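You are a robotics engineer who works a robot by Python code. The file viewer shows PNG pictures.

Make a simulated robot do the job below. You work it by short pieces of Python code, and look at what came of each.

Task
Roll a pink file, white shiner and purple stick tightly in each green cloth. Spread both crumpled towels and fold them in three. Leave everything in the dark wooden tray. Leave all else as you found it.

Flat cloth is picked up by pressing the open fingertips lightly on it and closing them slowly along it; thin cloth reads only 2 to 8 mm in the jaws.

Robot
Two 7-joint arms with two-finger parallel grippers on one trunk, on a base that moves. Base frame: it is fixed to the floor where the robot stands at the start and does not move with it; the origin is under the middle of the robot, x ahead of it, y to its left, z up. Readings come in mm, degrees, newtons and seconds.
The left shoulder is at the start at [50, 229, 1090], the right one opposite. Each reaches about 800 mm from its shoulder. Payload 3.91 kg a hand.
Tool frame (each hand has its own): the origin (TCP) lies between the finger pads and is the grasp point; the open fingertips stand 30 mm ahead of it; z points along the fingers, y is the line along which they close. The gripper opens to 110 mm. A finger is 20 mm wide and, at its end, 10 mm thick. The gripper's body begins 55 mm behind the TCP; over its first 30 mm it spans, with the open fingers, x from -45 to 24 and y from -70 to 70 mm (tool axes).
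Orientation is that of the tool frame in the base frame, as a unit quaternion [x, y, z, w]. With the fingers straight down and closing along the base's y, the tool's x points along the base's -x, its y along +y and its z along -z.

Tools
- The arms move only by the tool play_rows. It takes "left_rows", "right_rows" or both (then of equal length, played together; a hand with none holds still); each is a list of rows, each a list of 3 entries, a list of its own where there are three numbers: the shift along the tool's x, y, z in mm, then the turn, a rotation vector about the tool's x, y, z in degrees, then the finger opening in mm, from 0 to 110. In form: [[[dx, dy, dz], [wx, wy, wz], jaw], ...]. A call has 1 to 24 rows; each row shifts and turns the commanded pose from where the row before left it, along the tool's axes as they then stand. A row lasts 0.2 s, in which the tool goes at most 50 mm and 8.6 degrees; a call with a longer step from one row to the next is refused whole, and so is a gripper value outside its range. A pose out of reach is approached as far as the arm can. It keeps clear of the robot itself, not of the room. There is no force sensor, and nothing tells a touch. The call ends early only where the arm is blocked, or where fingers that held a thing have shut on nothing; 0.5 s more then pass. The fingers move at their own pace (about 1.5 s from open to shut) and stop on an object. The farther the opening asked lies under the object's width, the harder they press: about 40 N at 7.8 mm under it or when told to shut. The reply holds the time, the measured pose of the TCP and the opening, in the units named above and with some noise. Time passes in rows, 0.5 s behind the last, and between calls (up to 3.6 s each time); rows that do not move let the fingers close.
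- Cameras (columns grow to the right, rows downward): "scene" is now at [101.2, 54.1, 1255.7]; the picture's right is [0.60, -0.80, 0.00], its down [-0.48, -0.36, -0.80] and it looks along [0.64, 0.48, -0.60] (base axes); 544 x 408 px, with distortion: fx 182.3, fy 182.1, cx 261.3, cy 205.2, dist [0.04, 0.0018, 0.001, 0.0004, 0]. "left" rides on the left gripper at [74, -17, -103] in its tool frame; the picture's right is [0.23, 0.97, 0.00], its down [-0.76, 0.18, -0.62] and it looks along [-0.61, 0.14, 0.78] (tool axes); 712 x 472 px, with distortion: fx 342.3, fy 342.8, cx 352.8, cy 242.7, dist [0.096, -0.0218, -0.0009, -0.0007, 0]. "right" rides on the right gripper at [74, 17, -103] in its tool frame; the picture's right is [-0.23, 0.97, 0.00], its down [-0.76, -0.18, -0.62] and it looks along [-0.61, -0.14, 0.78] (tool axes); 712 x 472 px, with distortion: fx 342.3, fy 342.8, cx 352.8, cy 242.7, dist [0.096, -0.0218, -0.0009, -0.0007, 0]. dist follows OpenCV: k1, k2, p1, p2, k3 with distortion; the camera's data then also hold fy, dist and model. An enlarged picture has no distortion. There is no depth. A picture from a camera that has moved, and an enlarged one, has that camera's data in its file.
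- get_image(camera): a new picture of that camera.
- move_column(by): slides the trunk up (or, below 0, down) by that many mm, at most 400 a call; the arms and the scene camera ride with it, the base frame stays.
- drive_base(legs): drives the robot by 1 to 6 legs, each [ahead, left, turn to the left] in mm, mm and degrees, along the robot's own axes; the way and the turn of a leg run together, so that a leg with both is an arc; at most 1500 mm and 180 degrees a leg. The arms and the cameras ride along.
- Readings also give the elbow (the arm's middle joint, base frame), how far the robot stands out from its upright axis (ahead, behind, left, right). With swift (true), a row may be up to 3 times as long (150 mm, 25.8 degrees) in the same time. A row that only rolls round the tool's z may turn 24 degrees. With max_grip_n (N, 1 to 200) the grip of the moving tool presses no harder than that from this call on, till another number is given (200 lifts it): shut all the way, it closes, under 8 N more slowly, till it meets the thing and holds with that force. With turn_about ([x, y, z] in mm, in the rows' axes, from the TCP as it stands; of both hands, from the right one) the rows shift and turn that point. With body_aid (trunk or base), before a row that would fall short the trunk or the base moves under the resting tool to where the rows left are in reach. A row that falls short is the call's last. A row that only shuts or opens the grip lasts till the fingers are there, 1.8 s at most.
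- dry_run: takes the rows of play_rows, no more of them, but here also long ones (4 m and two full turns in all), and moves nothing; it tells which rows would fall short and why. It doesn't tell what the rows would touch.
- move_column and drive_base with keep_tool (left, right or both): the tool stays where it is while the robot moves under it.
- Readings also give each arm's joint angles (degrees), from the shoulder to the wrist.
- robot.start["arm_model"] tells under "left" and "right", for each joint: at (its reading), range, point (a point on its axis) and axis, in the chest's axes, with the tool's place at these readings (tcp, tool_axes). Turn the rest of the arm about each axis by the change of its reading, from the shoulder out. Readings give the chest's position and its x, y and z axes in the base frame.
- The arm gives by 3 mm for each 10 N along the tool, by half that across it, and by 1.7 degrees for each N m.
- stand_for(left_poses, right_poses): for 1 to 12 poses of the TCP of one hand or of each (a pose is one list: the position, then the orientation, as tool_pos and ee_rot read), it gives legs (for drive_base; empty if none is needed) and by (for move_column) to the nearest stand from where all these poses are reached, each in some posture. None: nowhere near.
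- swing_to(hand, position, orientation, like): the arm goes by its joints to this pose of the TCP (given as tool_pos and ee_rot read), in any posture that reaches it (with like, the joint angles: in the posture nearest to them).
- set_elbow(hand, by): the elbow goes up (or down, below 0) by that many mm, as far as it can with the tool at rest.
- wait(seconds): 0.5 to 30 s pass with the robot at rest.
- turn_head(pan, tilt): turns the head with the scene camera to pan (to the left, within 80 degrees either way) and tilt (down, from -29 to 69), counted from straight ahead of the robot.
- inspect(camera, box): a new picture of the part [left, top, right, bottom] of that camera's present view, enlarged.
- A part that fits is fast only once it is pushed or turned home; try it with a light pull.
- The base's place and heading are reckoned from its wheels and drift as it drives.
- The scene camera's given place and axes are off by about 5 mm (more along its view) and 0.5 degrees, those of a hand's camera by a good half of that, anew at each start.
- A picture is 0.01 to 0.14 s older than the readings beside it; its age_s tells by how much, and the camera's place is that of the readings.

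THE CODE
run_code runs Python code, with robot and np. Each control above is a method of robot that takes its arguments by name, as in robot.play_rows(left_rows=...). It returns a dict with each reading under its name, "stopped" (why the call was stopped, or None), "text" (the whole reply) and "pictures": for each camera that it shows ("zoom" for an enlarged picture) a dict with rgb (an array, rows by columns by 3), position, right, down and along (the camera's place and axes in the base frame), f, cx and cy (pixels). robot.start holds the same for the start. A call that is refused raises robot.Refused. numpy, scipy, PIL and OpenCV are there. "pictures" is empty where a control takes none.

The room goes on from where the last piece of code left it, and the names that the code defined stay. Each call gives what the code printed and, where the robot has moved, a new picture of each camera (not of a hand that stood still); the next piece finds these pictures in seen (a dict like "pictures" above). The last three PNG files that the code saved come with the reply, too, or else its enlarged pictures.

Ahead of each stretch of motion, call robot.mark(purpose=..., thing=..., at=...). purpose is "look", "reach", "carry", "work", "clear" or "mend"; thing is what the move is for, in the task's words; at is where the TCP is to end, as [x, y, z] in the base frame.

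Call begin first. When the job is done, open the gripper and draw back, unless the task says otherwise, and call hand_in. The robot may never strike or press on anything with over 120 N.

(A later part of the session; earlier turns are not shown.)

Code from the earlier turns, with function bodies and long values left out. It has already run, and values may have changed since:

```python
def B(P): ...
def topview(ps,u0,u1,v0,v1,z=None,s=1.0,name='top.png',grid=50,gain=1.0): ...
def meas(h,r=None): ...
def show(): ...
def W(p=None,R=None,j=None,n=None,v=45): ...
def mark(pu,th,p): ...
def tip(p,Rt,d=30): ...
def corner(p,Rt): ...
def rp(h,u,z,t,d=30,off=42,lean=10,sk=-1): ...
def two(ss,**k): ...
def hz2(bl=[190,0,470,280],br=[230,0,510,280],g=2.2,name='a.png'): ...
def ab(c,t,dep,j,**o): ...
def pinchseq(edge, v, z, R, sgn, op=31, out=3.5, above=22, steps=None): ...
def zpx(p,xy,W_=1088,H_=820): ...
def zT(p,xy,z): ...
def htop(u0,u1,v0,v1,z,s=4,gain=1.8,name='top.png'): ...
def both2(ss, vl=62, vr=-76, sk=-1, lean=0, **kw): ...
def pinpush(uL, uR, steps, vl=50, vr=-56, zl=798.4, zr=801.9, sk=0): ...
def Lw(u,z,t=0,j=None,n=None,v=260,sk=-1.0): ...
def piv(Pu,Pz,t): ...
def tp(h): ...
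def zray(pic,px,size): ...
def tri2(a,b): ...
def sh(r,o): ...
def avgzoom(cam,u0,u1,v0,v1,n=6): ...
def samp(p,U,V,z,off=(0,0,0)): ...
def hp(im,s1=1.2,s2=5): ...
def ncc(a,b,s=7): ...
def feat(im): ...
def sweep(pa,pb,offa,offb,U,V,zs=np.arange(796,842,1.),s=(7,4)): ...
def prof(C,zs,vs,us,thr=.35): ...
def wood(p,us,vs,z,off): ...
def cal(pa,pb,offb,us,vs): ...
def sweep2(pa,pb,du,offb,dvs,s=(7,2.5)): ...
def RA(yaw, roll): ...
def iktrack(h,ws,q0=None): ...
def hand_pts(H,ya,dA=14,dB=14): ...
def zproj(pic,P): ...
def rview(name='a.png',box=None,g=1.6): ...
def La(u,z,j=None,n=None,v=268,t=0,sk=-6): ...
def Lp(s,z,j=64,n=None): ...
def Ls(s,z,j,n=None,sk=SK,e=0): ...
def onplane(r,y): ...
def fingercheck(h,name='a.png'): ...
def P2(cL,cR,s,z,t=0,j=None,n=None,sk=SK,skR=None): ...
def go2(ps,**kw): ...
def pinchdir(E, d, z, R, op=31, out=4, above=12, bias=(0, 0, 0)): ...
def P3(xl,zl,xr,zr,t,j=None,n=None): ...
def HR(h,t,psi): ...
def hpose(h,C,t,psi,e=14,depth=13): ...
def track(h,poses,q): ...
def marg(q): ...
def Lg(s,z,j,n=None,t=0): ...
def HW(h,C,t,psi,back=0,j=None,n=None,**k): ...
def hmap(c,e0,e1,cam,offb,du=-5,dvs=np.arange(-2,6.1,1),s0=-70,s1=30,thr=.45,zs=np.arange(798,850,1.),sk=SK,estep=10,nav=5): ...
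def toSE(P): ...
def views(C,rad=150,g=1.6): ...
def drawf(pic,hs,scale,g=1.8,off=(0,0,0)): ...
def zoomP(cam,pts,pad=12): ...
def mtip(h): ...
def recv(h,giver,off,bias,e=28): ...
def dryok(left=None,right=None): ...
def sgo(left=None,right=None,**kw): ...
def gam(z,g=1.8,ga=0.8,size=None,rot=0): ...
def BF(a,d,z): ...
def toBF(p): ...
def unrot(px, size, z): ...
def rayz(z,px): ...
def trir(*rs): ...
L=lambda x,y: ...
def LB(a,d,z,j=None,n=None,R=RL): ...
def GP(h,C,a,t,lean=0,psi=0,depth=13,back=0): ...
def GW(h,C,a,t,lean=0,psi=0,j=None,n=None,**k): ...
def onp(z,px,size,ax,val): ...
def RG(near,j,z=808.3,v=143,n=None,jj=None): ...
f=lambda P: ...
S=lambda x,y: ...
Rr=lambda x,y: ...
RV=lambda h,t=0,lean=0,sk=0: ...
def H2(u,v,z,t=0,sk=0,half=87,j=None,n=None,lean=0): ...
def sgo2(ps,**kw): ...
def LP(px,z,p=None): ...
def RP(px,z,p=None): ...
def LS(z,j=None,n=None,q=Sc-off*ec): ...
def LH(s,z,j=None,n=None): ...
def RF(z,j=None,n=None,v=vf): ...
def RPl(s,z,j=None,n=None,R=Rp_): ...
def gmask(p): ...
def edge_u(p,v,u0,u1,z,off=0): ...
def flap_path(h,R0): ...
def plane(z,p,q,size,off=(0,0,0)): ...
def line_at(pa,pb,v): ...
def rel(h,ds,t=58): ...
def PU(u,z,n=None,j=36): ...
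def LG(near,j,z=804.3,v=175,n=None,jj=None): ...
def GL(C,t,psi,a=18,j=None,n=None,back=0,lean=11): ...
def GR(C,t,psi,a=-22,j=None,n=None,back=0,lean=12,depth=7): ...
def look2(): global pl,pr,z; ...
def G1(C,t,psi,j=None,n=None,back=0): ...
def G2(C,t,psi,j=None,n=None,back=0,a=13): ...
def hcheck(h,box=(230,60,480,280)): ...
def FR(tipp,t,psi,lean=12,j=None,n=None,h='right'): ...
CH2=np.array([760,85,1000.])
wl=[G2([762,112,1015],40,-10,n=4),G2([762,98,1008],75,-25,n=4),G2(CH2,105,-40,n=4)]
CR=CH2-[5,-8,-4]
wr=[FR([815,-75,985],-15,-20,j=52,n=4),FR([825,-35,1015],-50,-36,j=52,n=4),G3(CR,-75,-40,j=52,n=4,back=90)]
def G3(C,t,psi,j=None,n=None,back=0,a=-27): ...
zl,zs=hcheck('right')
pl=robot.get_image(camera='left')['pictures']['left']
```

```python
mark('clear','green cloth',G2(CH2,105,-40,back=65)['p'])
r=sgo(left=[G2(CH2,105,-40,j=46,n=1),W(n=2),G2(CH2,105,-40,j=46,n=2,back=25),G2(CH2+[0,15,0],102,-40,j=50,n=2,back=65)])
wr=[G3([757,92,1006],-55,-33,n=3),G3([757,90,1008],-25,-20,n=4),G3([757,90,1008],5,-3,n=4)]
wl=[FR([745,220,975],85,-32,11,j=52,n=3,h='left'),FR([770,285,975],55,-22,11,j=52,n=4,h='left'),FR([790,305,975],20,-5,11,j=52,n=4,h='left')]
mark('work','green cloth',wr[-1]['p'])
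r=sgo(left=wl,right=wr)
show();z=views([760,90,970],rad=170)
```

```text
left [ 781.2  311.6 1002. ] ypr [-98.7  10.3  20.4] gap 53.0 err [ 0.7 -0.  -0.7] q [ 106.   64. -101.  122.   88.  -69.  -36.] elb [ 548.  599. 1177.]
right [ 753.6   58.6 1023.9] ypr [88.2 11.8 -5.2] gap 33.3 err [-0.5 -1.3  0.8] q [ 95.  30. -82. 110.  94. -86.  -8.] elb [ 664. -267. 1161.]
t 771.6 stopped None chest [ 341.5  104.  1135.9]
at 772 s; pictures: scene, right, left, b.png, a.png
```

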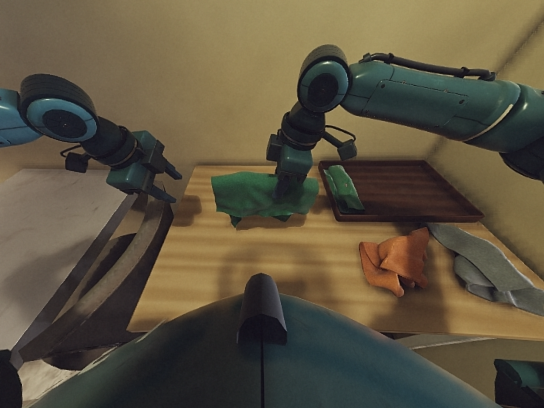

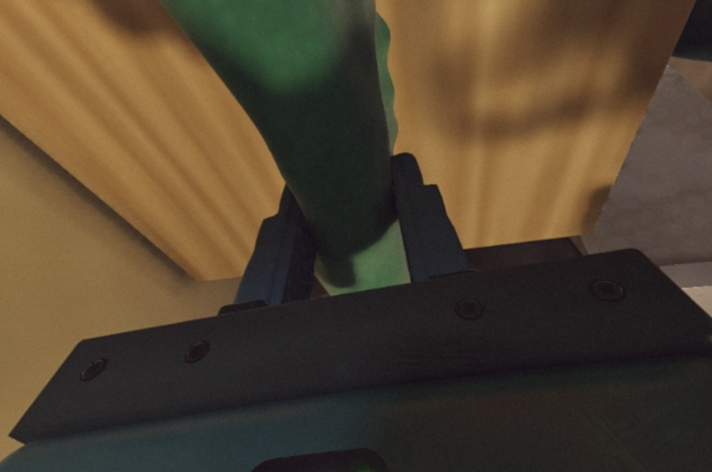

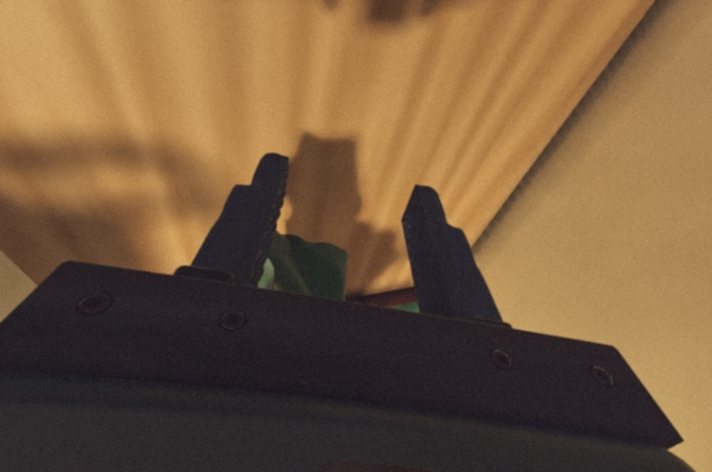

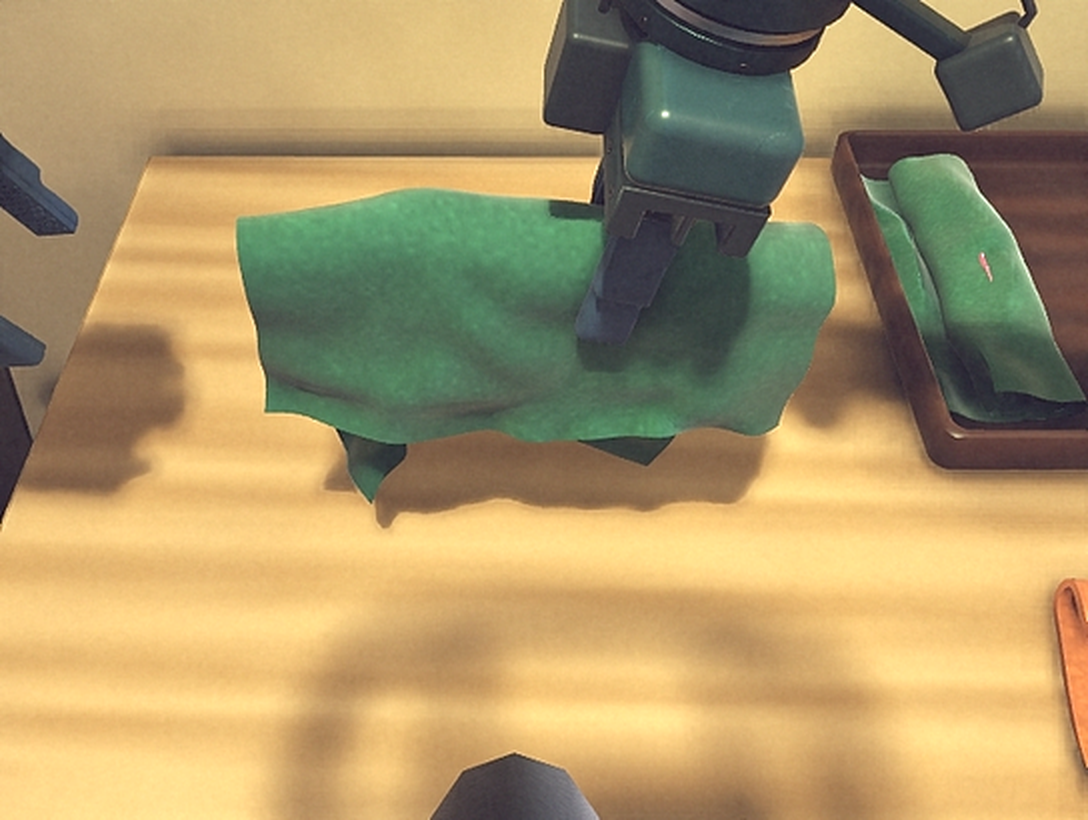

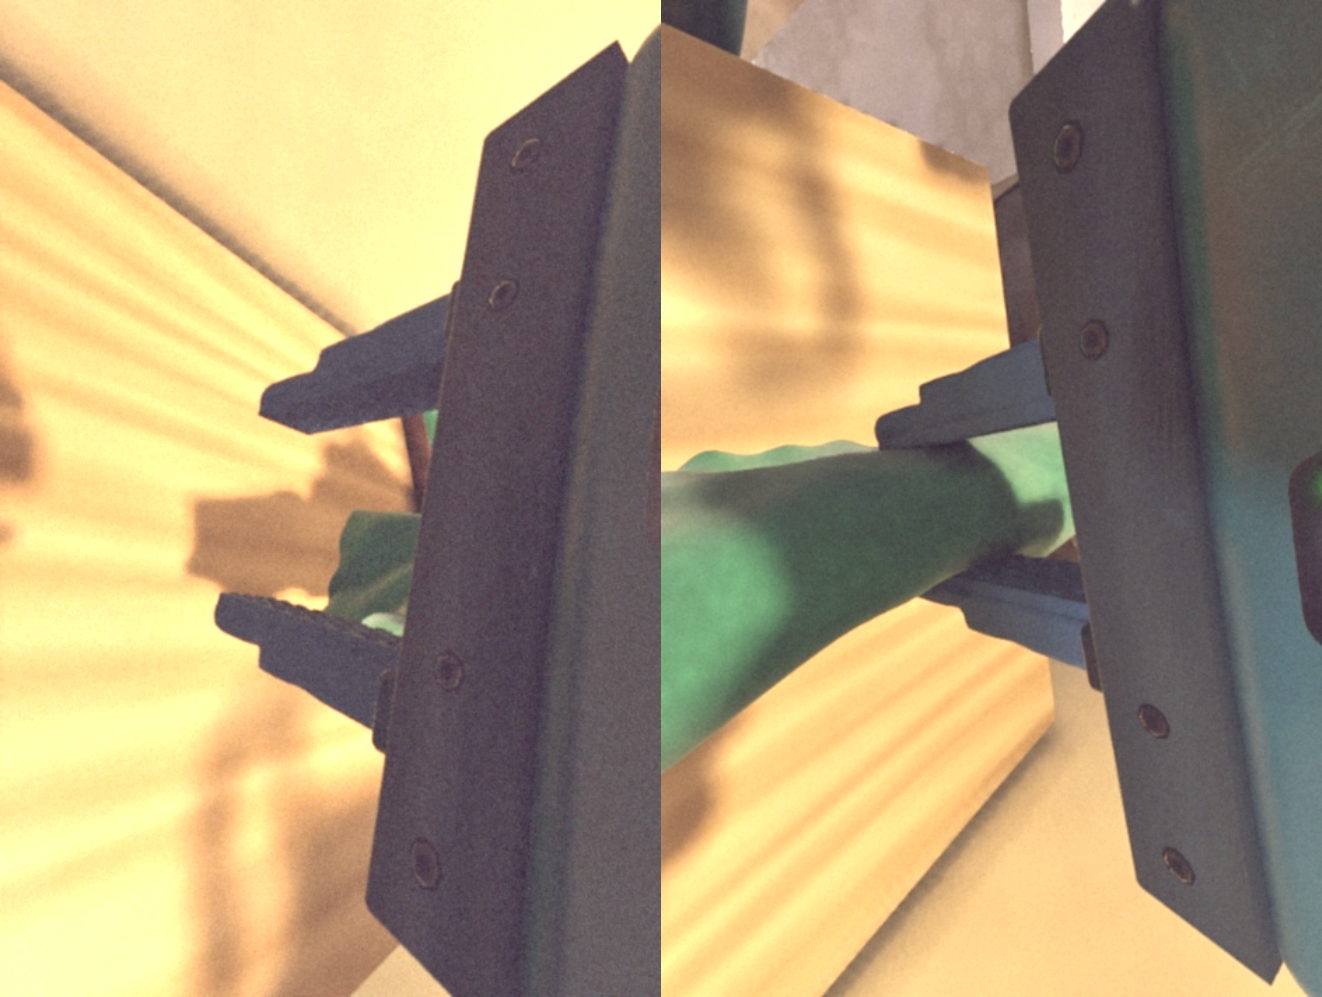

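```python
pc,Rc=meas('right');tc=pc+30*Rc[:,2];print(tc)
for px in [(266,411),(400,442),(540,441),(620,439),(778,428)]:
    print(px,onp(z,px,(1088,820),0,tc[0]-18).round())
for px in [(373,502),(648,464)]: print(onp(z,px,(1088,820),0,tc[0]+10).round())
print(onp(z,(602,342),(1088,820),0,tc[0]-26).round())
```

```text
[756.5  64.6 994.7]
(266, 411) [739. 208. 947.]
(400, 442) [739. 151. 924.]
(540, 441) [739.  88. 924.]
(620, 439) [739.  52. 925.]
(778, 428) [739. -18. 932.]
[767. 175. 838.]
[767.  31. 869.]
[731.  65. 996.]
at 772 s; pictures: none, as the robot has not moved
```

```python
wr=[G3([757,90,1008],-25,-20,n=4),G3([757,92,1006],-55,-33,n=4),G3(CR,-75,-40,n=3),W(n=2)]
wl=[FR([770,285,975],55,-22,11,j=54,n=4,h='left'),FR([745,220,975],85,-32,11,j=54,n=4,h='left'),G2(CH2+[0,10,0],102,-40,j=54,n=3,back=75),G2(CH2,105,-40,j=54,n=2,back=42)]
mark('mend','green cloth',G2(CH2,105,-40)['p'])
r=sgo(left=wl,right=wr)
zl,zs=hcheck('left');show()
```

```text
left [730.7 143.7 982.6] ypr [-140.3   -2.8  104.7] gap 53.0 err [ 0.9  0.4 -1.1] q [ 42.  54. -84. 128. -84. -34.  38.] elb [532. 570. 990.]
right [ 746.2   58.8 1008.6] ypr [38.6  3.2 75.2] gap 33.3 err [-0.6 -1.6  0.7] q [ 68.  34. -71.  85. 146. -83.   3.] elb [ 636. -288. 1042.]
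t 775.4 stopped None chest [ 341.4  104.2 1135.6]
at 776 s; pictures: scene, right, left, a.png, b.png
```

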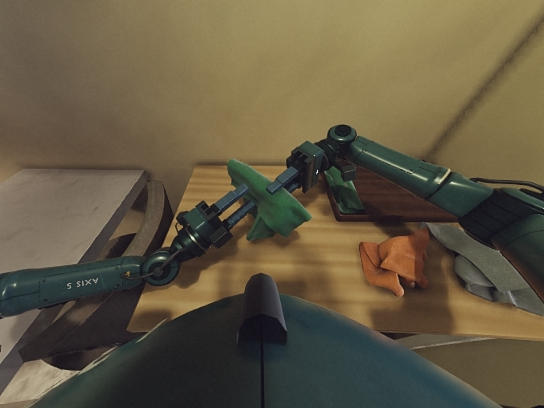

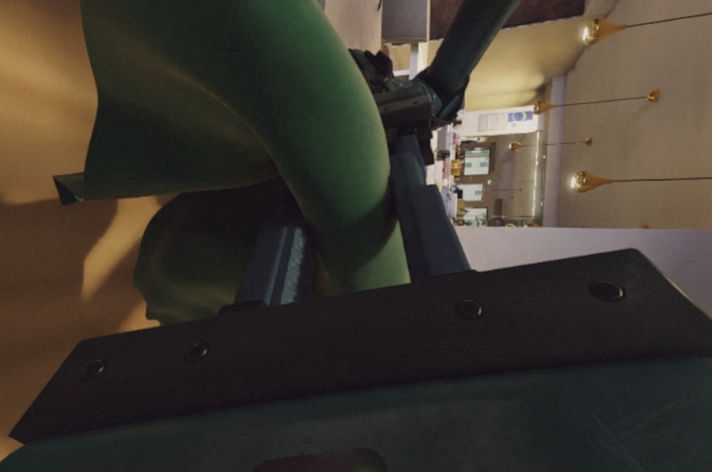

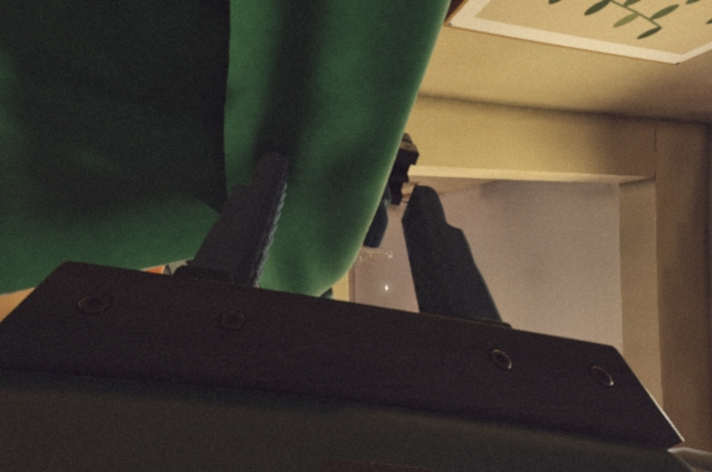

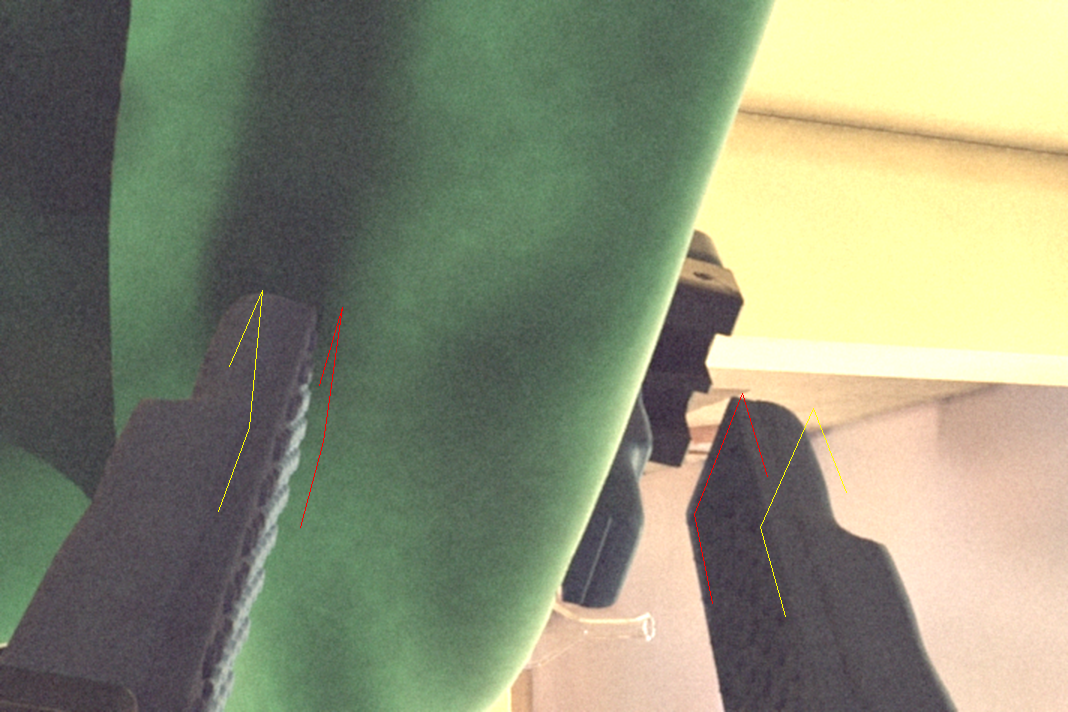

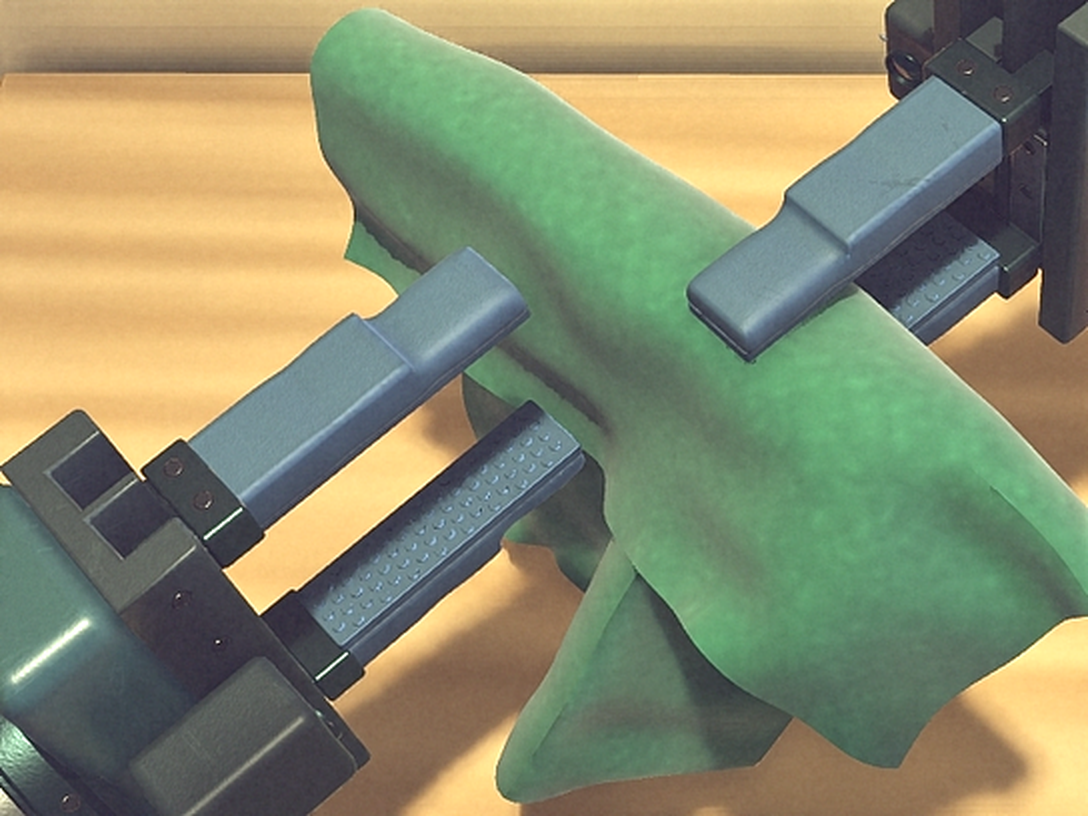

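```python
CHb=CH2+[0,0,1.5]
r=sgo(left=[G2(CHb,105,-40,j=52,n=2,back=18),G2(CHb,105,-40,j=47,n=2,back=-1),W(j=20,n=1),W(n=2)],max_grip_n=6)
zl,zs=hcheck('left');show()
```

```text
left [756.6 111.6 995.6] ypr [-140.3   -2.8  104.9] gap 33.3 err [ 0.9  0.8 -0.6] q [ 47.  47. -83. 124. -75. -33.  31.] elb [563. 542. 981.]
right [ 746.4   58.7 1008.2] ypr [38.5  3.1 74.9] gap 33.3 err [-0.3 -1.8  0.3] q [ 68.  34. -71.  85. 146. -83.   3.] elb [ 636. -288. 1042.]
t 779.0 stopped None chest [ 341.5  104.  1135.7]
at 780 s; pictures: scene, left, a.png, b.png
```

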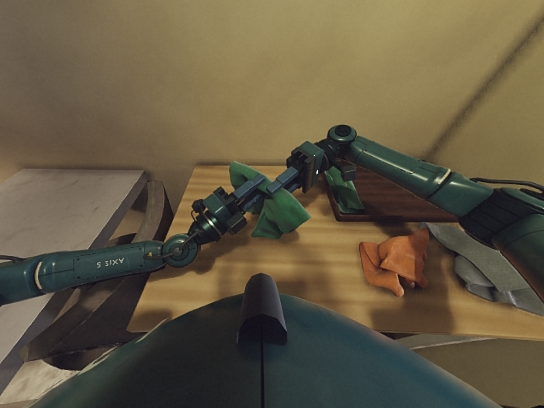

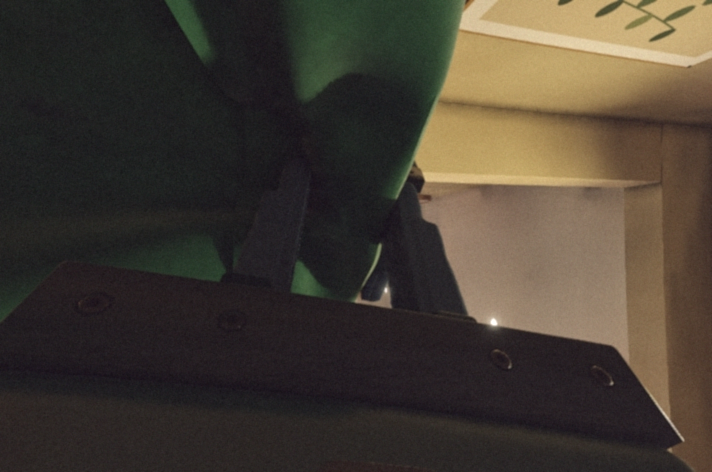

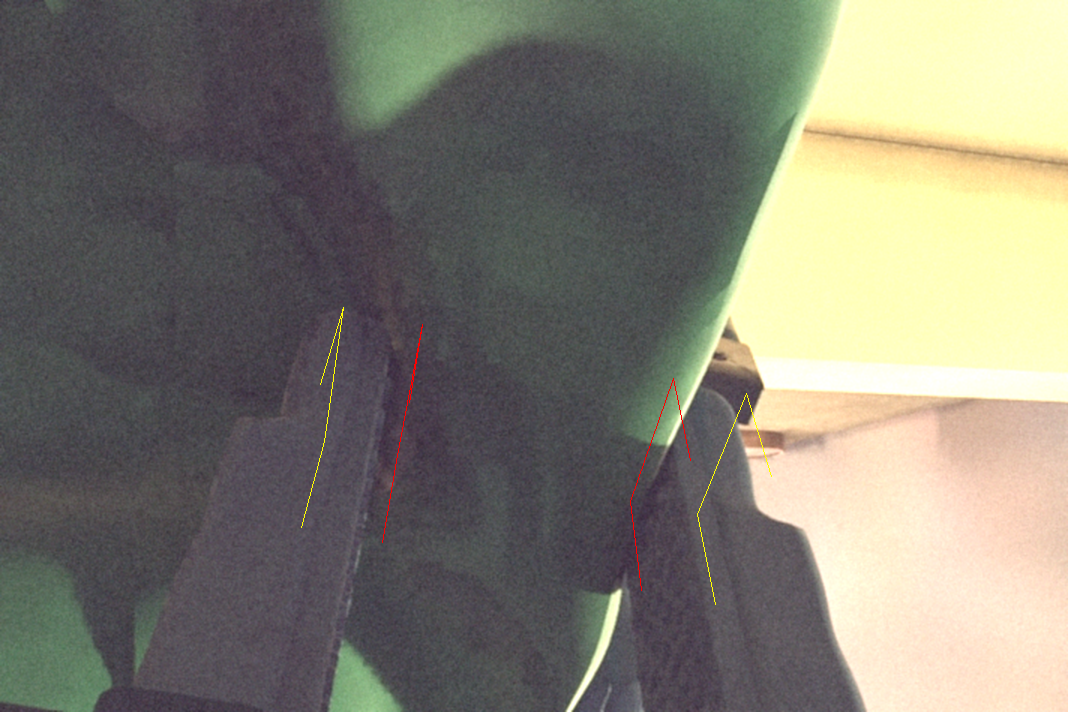

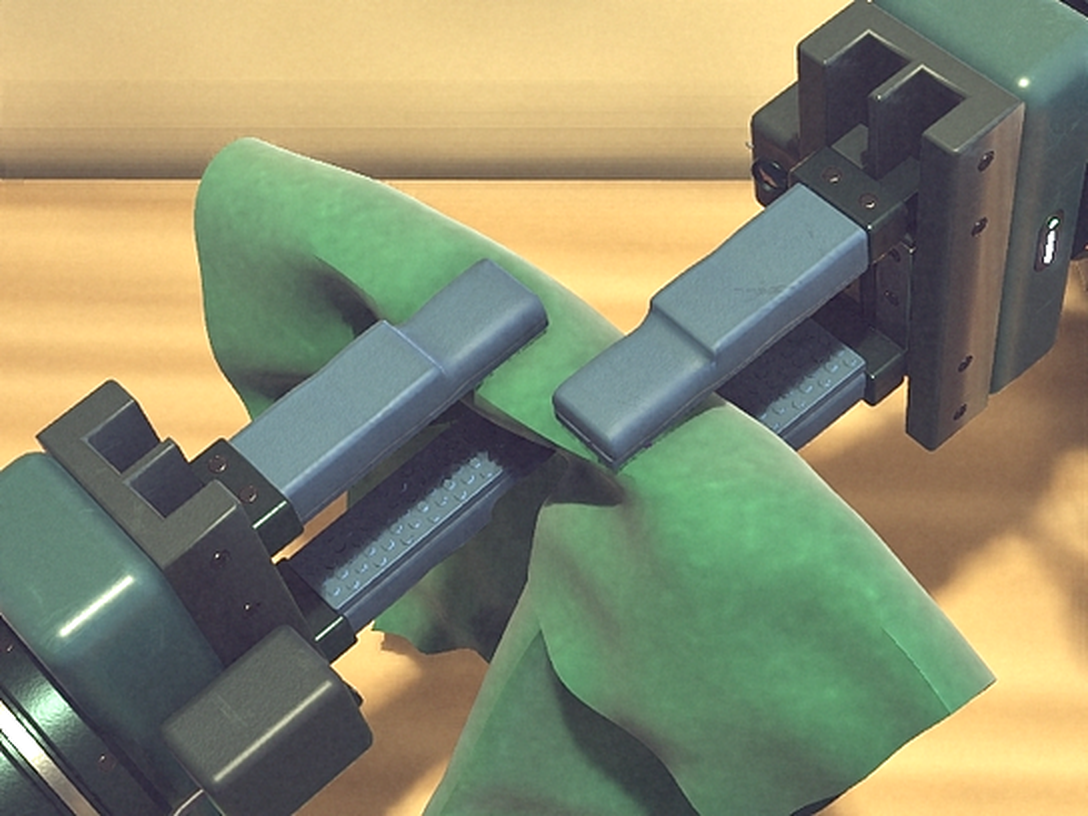

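```python
mark('clear','green cloth',G3(CR,-75,-40,back=70)['p'])
r=sgo(right=[G3(CR,-75,-40,j=47,n=1),W(n=2),G3(CR,-75,-40,j=47,n=2,back=28),G3(CR+[0,-10,0],-72,-40,j=50,n=2,back=70)])
wl=[G2([755,100,1012],75,-25,n=4),G2([715,115,1022],40,-10,n=4),G2([650,122,1024],8,0,n=5)]
wr=[FR([820,-50,1010],-50,-36,j=45,n=4),FR([800,-80,980],-20,-20,j=40,n=4),FR([760,-90,930],0,0,5,j=31,n=5)]
mark('work','green cloth',wl[-1]['p'])
r=sgo(left=wl,right=wr)
show();z=views([660,115,940],rad=180)
```

```text
left [ 647.5  139.  1044. ] ypr [-91.4  10.7   7.8] gap 33.3 err [ 0.6 -0.2 -1.4] q [ 88.  28. -68. 131.  92. -98.  12.] elb [ 679.  456. 1139.]
right [759.5 -93.9 960.4] ypr [90.2  5.3 -0.2] gap 31.7 err [-0.5 -1.3  0.5] q [ 84.  52. -80. 113.  91. -91. -30.] elb [ 592. -360. 1120.]
t 785.5 stopped None chest [ 341.6  104.2 1139.9]
at 786 s; pictures: scene, right, left, b.png, a.png
```

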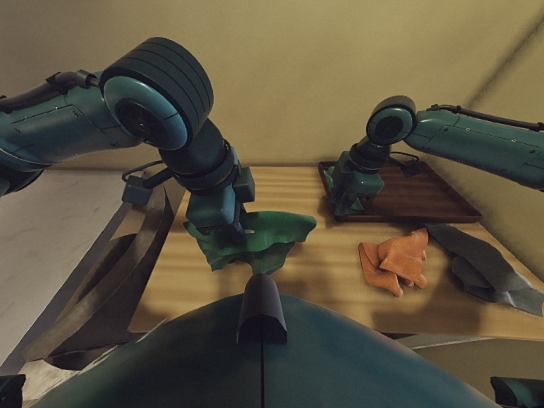

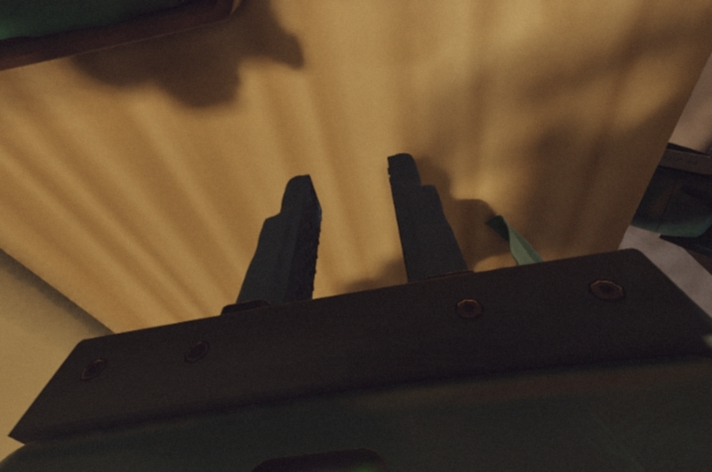

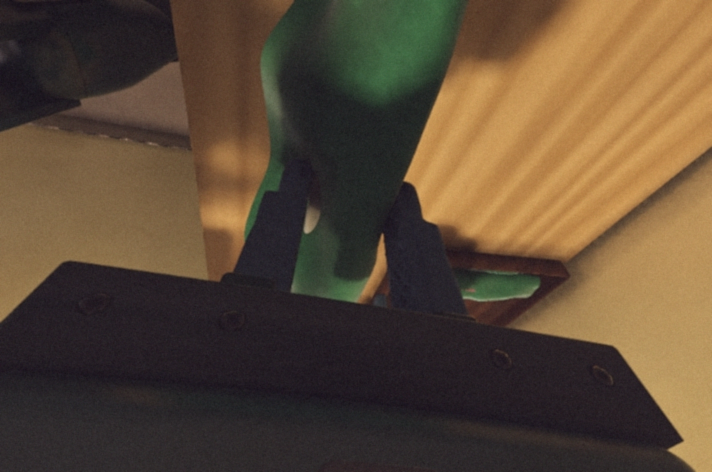

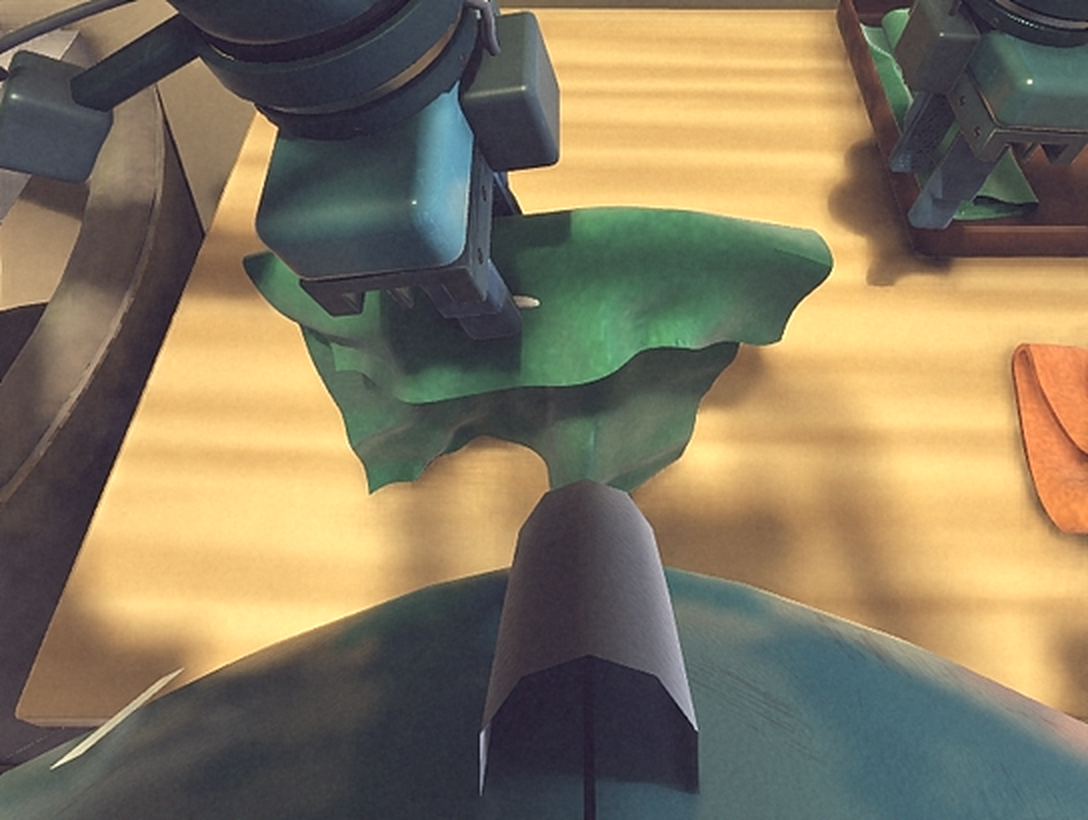

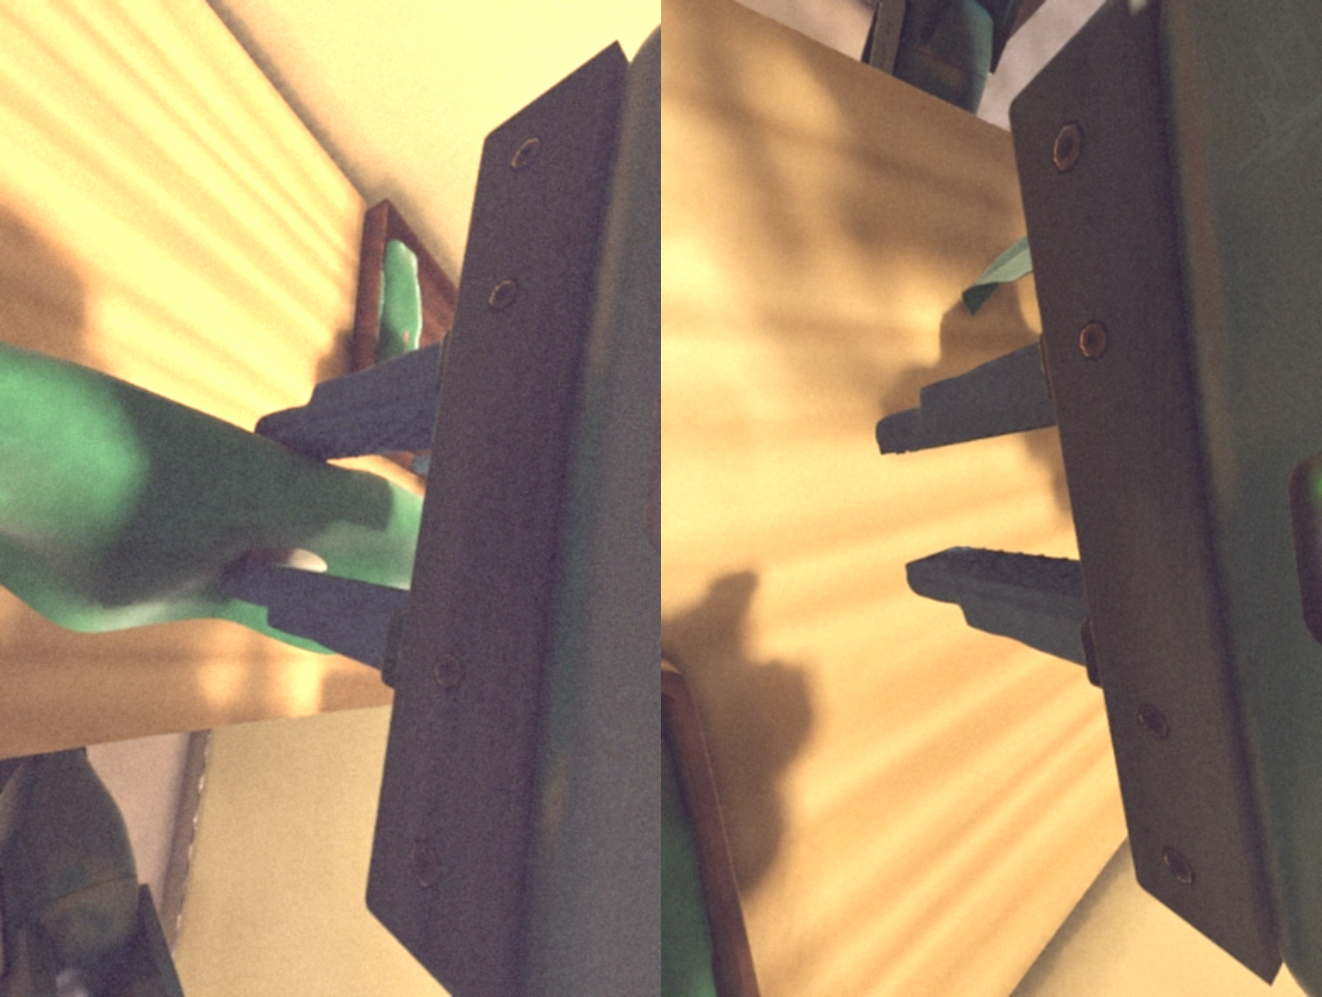

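```python
wl=[G2([656,122,1003],6,0,n=2),G2([712,120,957],4,0,n=3),G2([780,118,900],3,0,n=3),G2([838,116,852],2,0,n=3),G2([868,115,832],0,0,n=2)]
mark('work','green cloth',wl[-1]['p'])
r=sgo(left=wl)
show();z=views([770,110,830],rad=190)
```

```text
left [868.3 132.8 851.6] ypr [-90.   10.9  -0.3] gap 33.3 err [ 0.3  0.6 -2. ] q [ 71.  18. -79.  74.  78. -81. -36.] elb [ 682.  404. 1046.]
right [759.4 -93.9 960.8] ypr [90.1  5.3 -0.1] gap 31.7 err [-0.6 -1.2  0.9] q [ 84.  52. -80. 113.  91. -91. -30.] elb [ 592. -360. 1120.]
t 789.5 stopped None chest [ 341.4  104.1 1139.9]
at 790 s; pictures: scene, left, b.png, a.png
```

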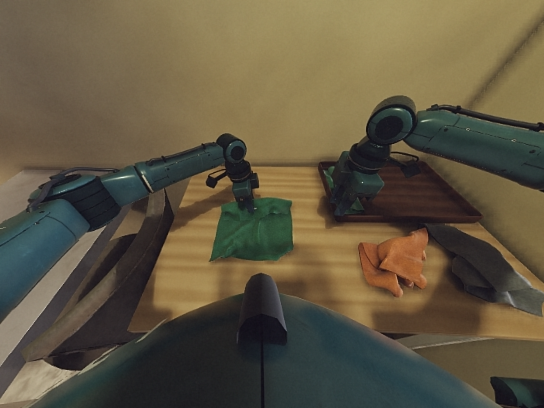

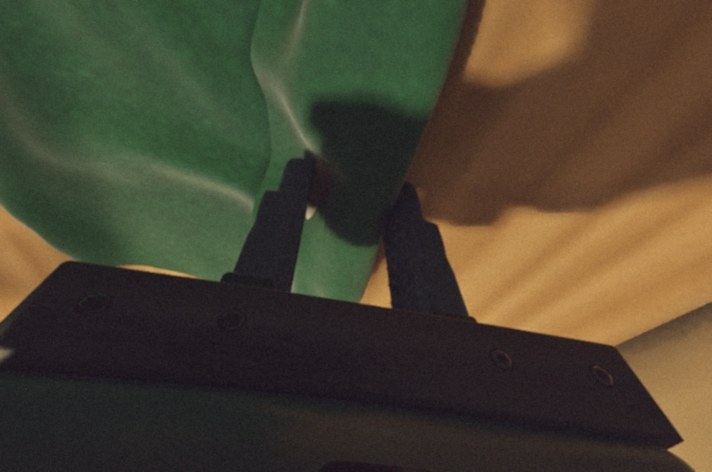

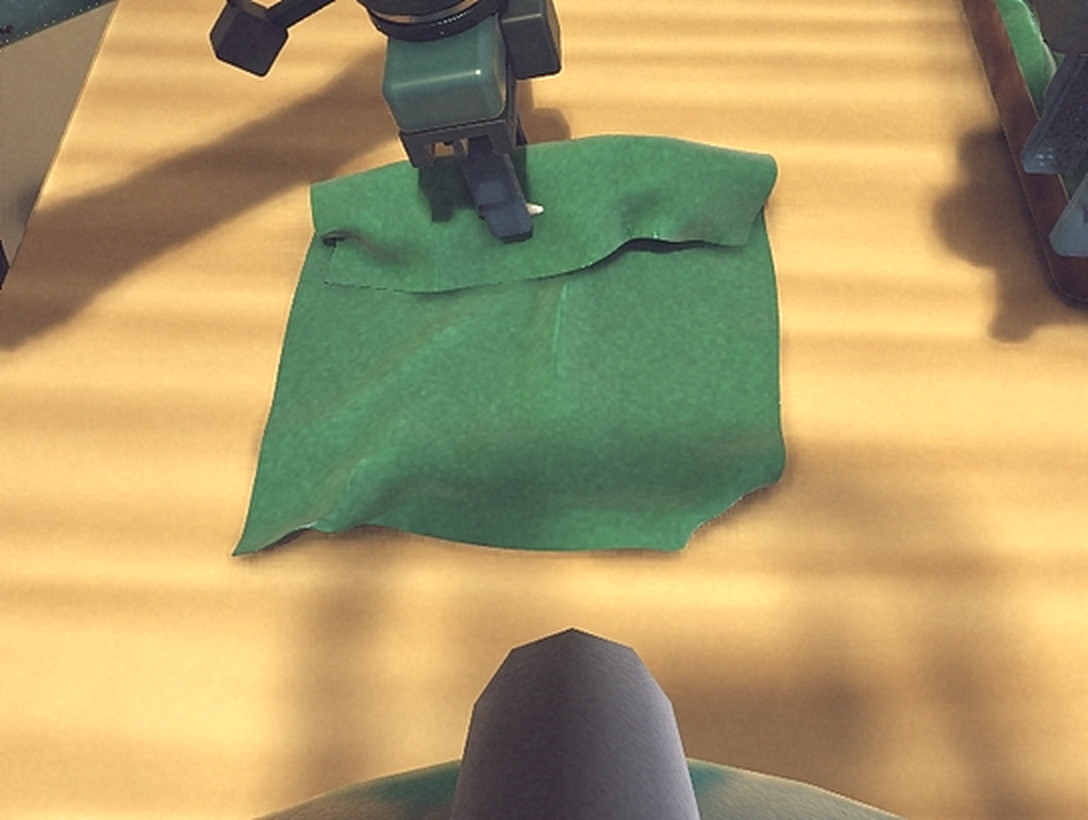

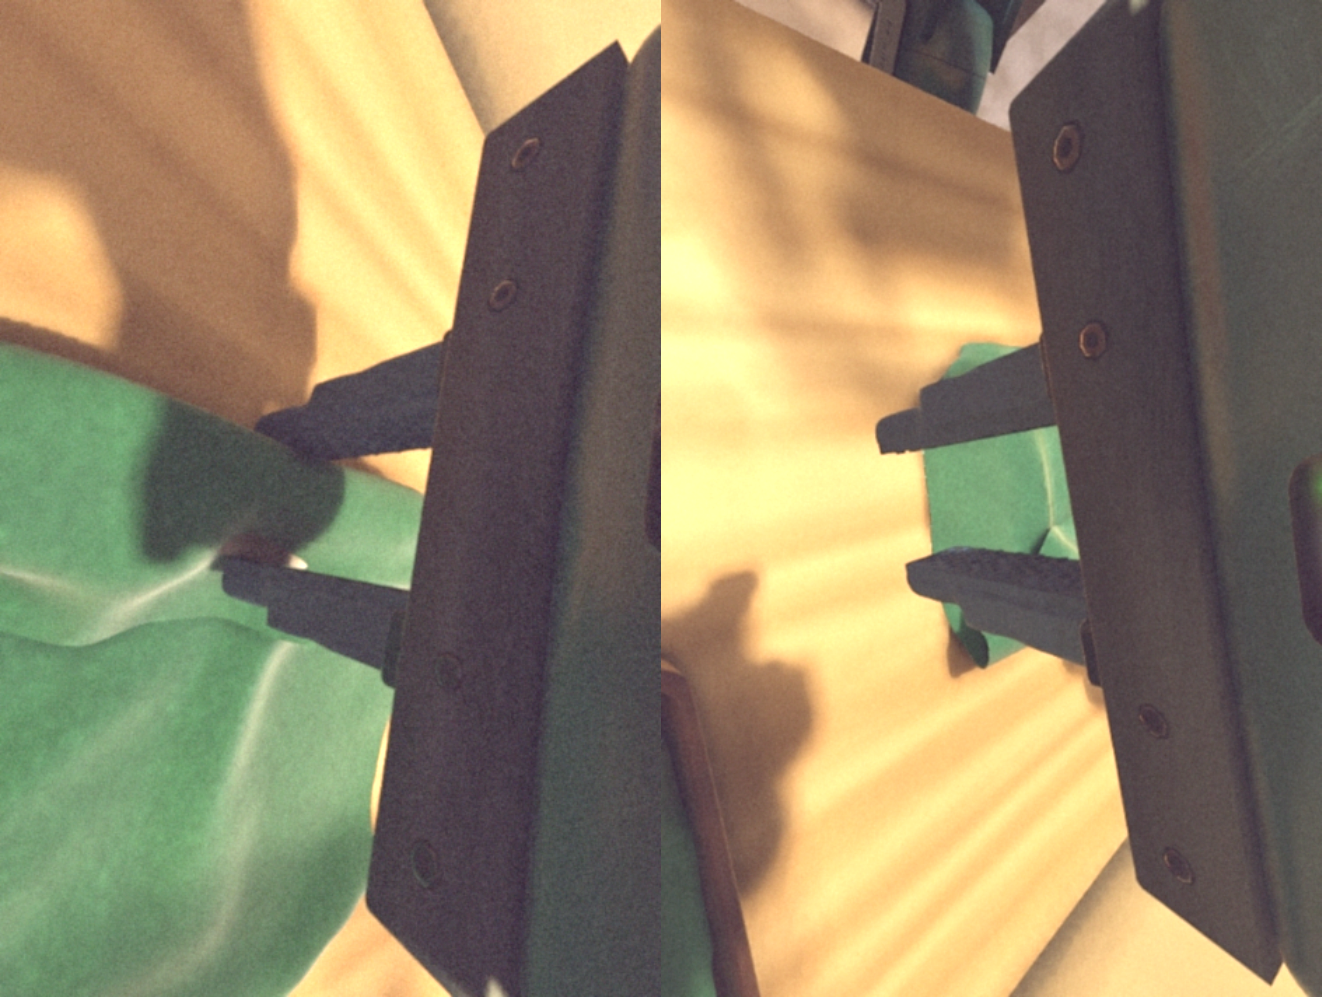

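```python
mark('work','green cloth',G2([876,115,814.5],0,0)['p'])
r=sgo(left=[G2([874,115,821],0,0,n=2),G2([876,115,814.5],0,0,n=2),W(n=1),W(j=41,n=1),W(n=2)])
Rl=RV('left',0,8,0)
mark('clear','green cloth',[760,215,890])
r=sgo(left=[G2([876,117,845],0,0,j=44,n=3),W(tip([830,175,875],Rl),Rl,38,n=3),W(tip([730,205,865],RV('left',0,0,0)),RV('left',0,0,0),31,n=4)],right=[W(n=2),FR([700,10,870],0,0,0,j=31,n=8)])
show();z=views([780,110,820],rad=180)
topview([z],640,940,-50,280,z=803,s=2.8,name='top.png',grid=20,gain=1.5)
```

```text
left [730.3 205.5 893.4] ypr [-90.   -0.3   0.1] gap 29.9 err [ 0.3  0.5 -1.6] q [ 75.  36. -83. 115.  78. -93. -11.] elb [ 651.  494. 1071.]
right [699.8   8.3 900.4] ypr [90.   0.4 -0.2] gap 31.7 err [-0.2 -1.7  0.4] q [ 80.  35. -88. 120.  81. -90.  -6.] elb [ 648. -289. 1090.]
t 795.9 stopped None chest [ 341.4  104.  1136.5]
at 796 s; pictures: scene, right, left, b.png, a.png, top.png
```

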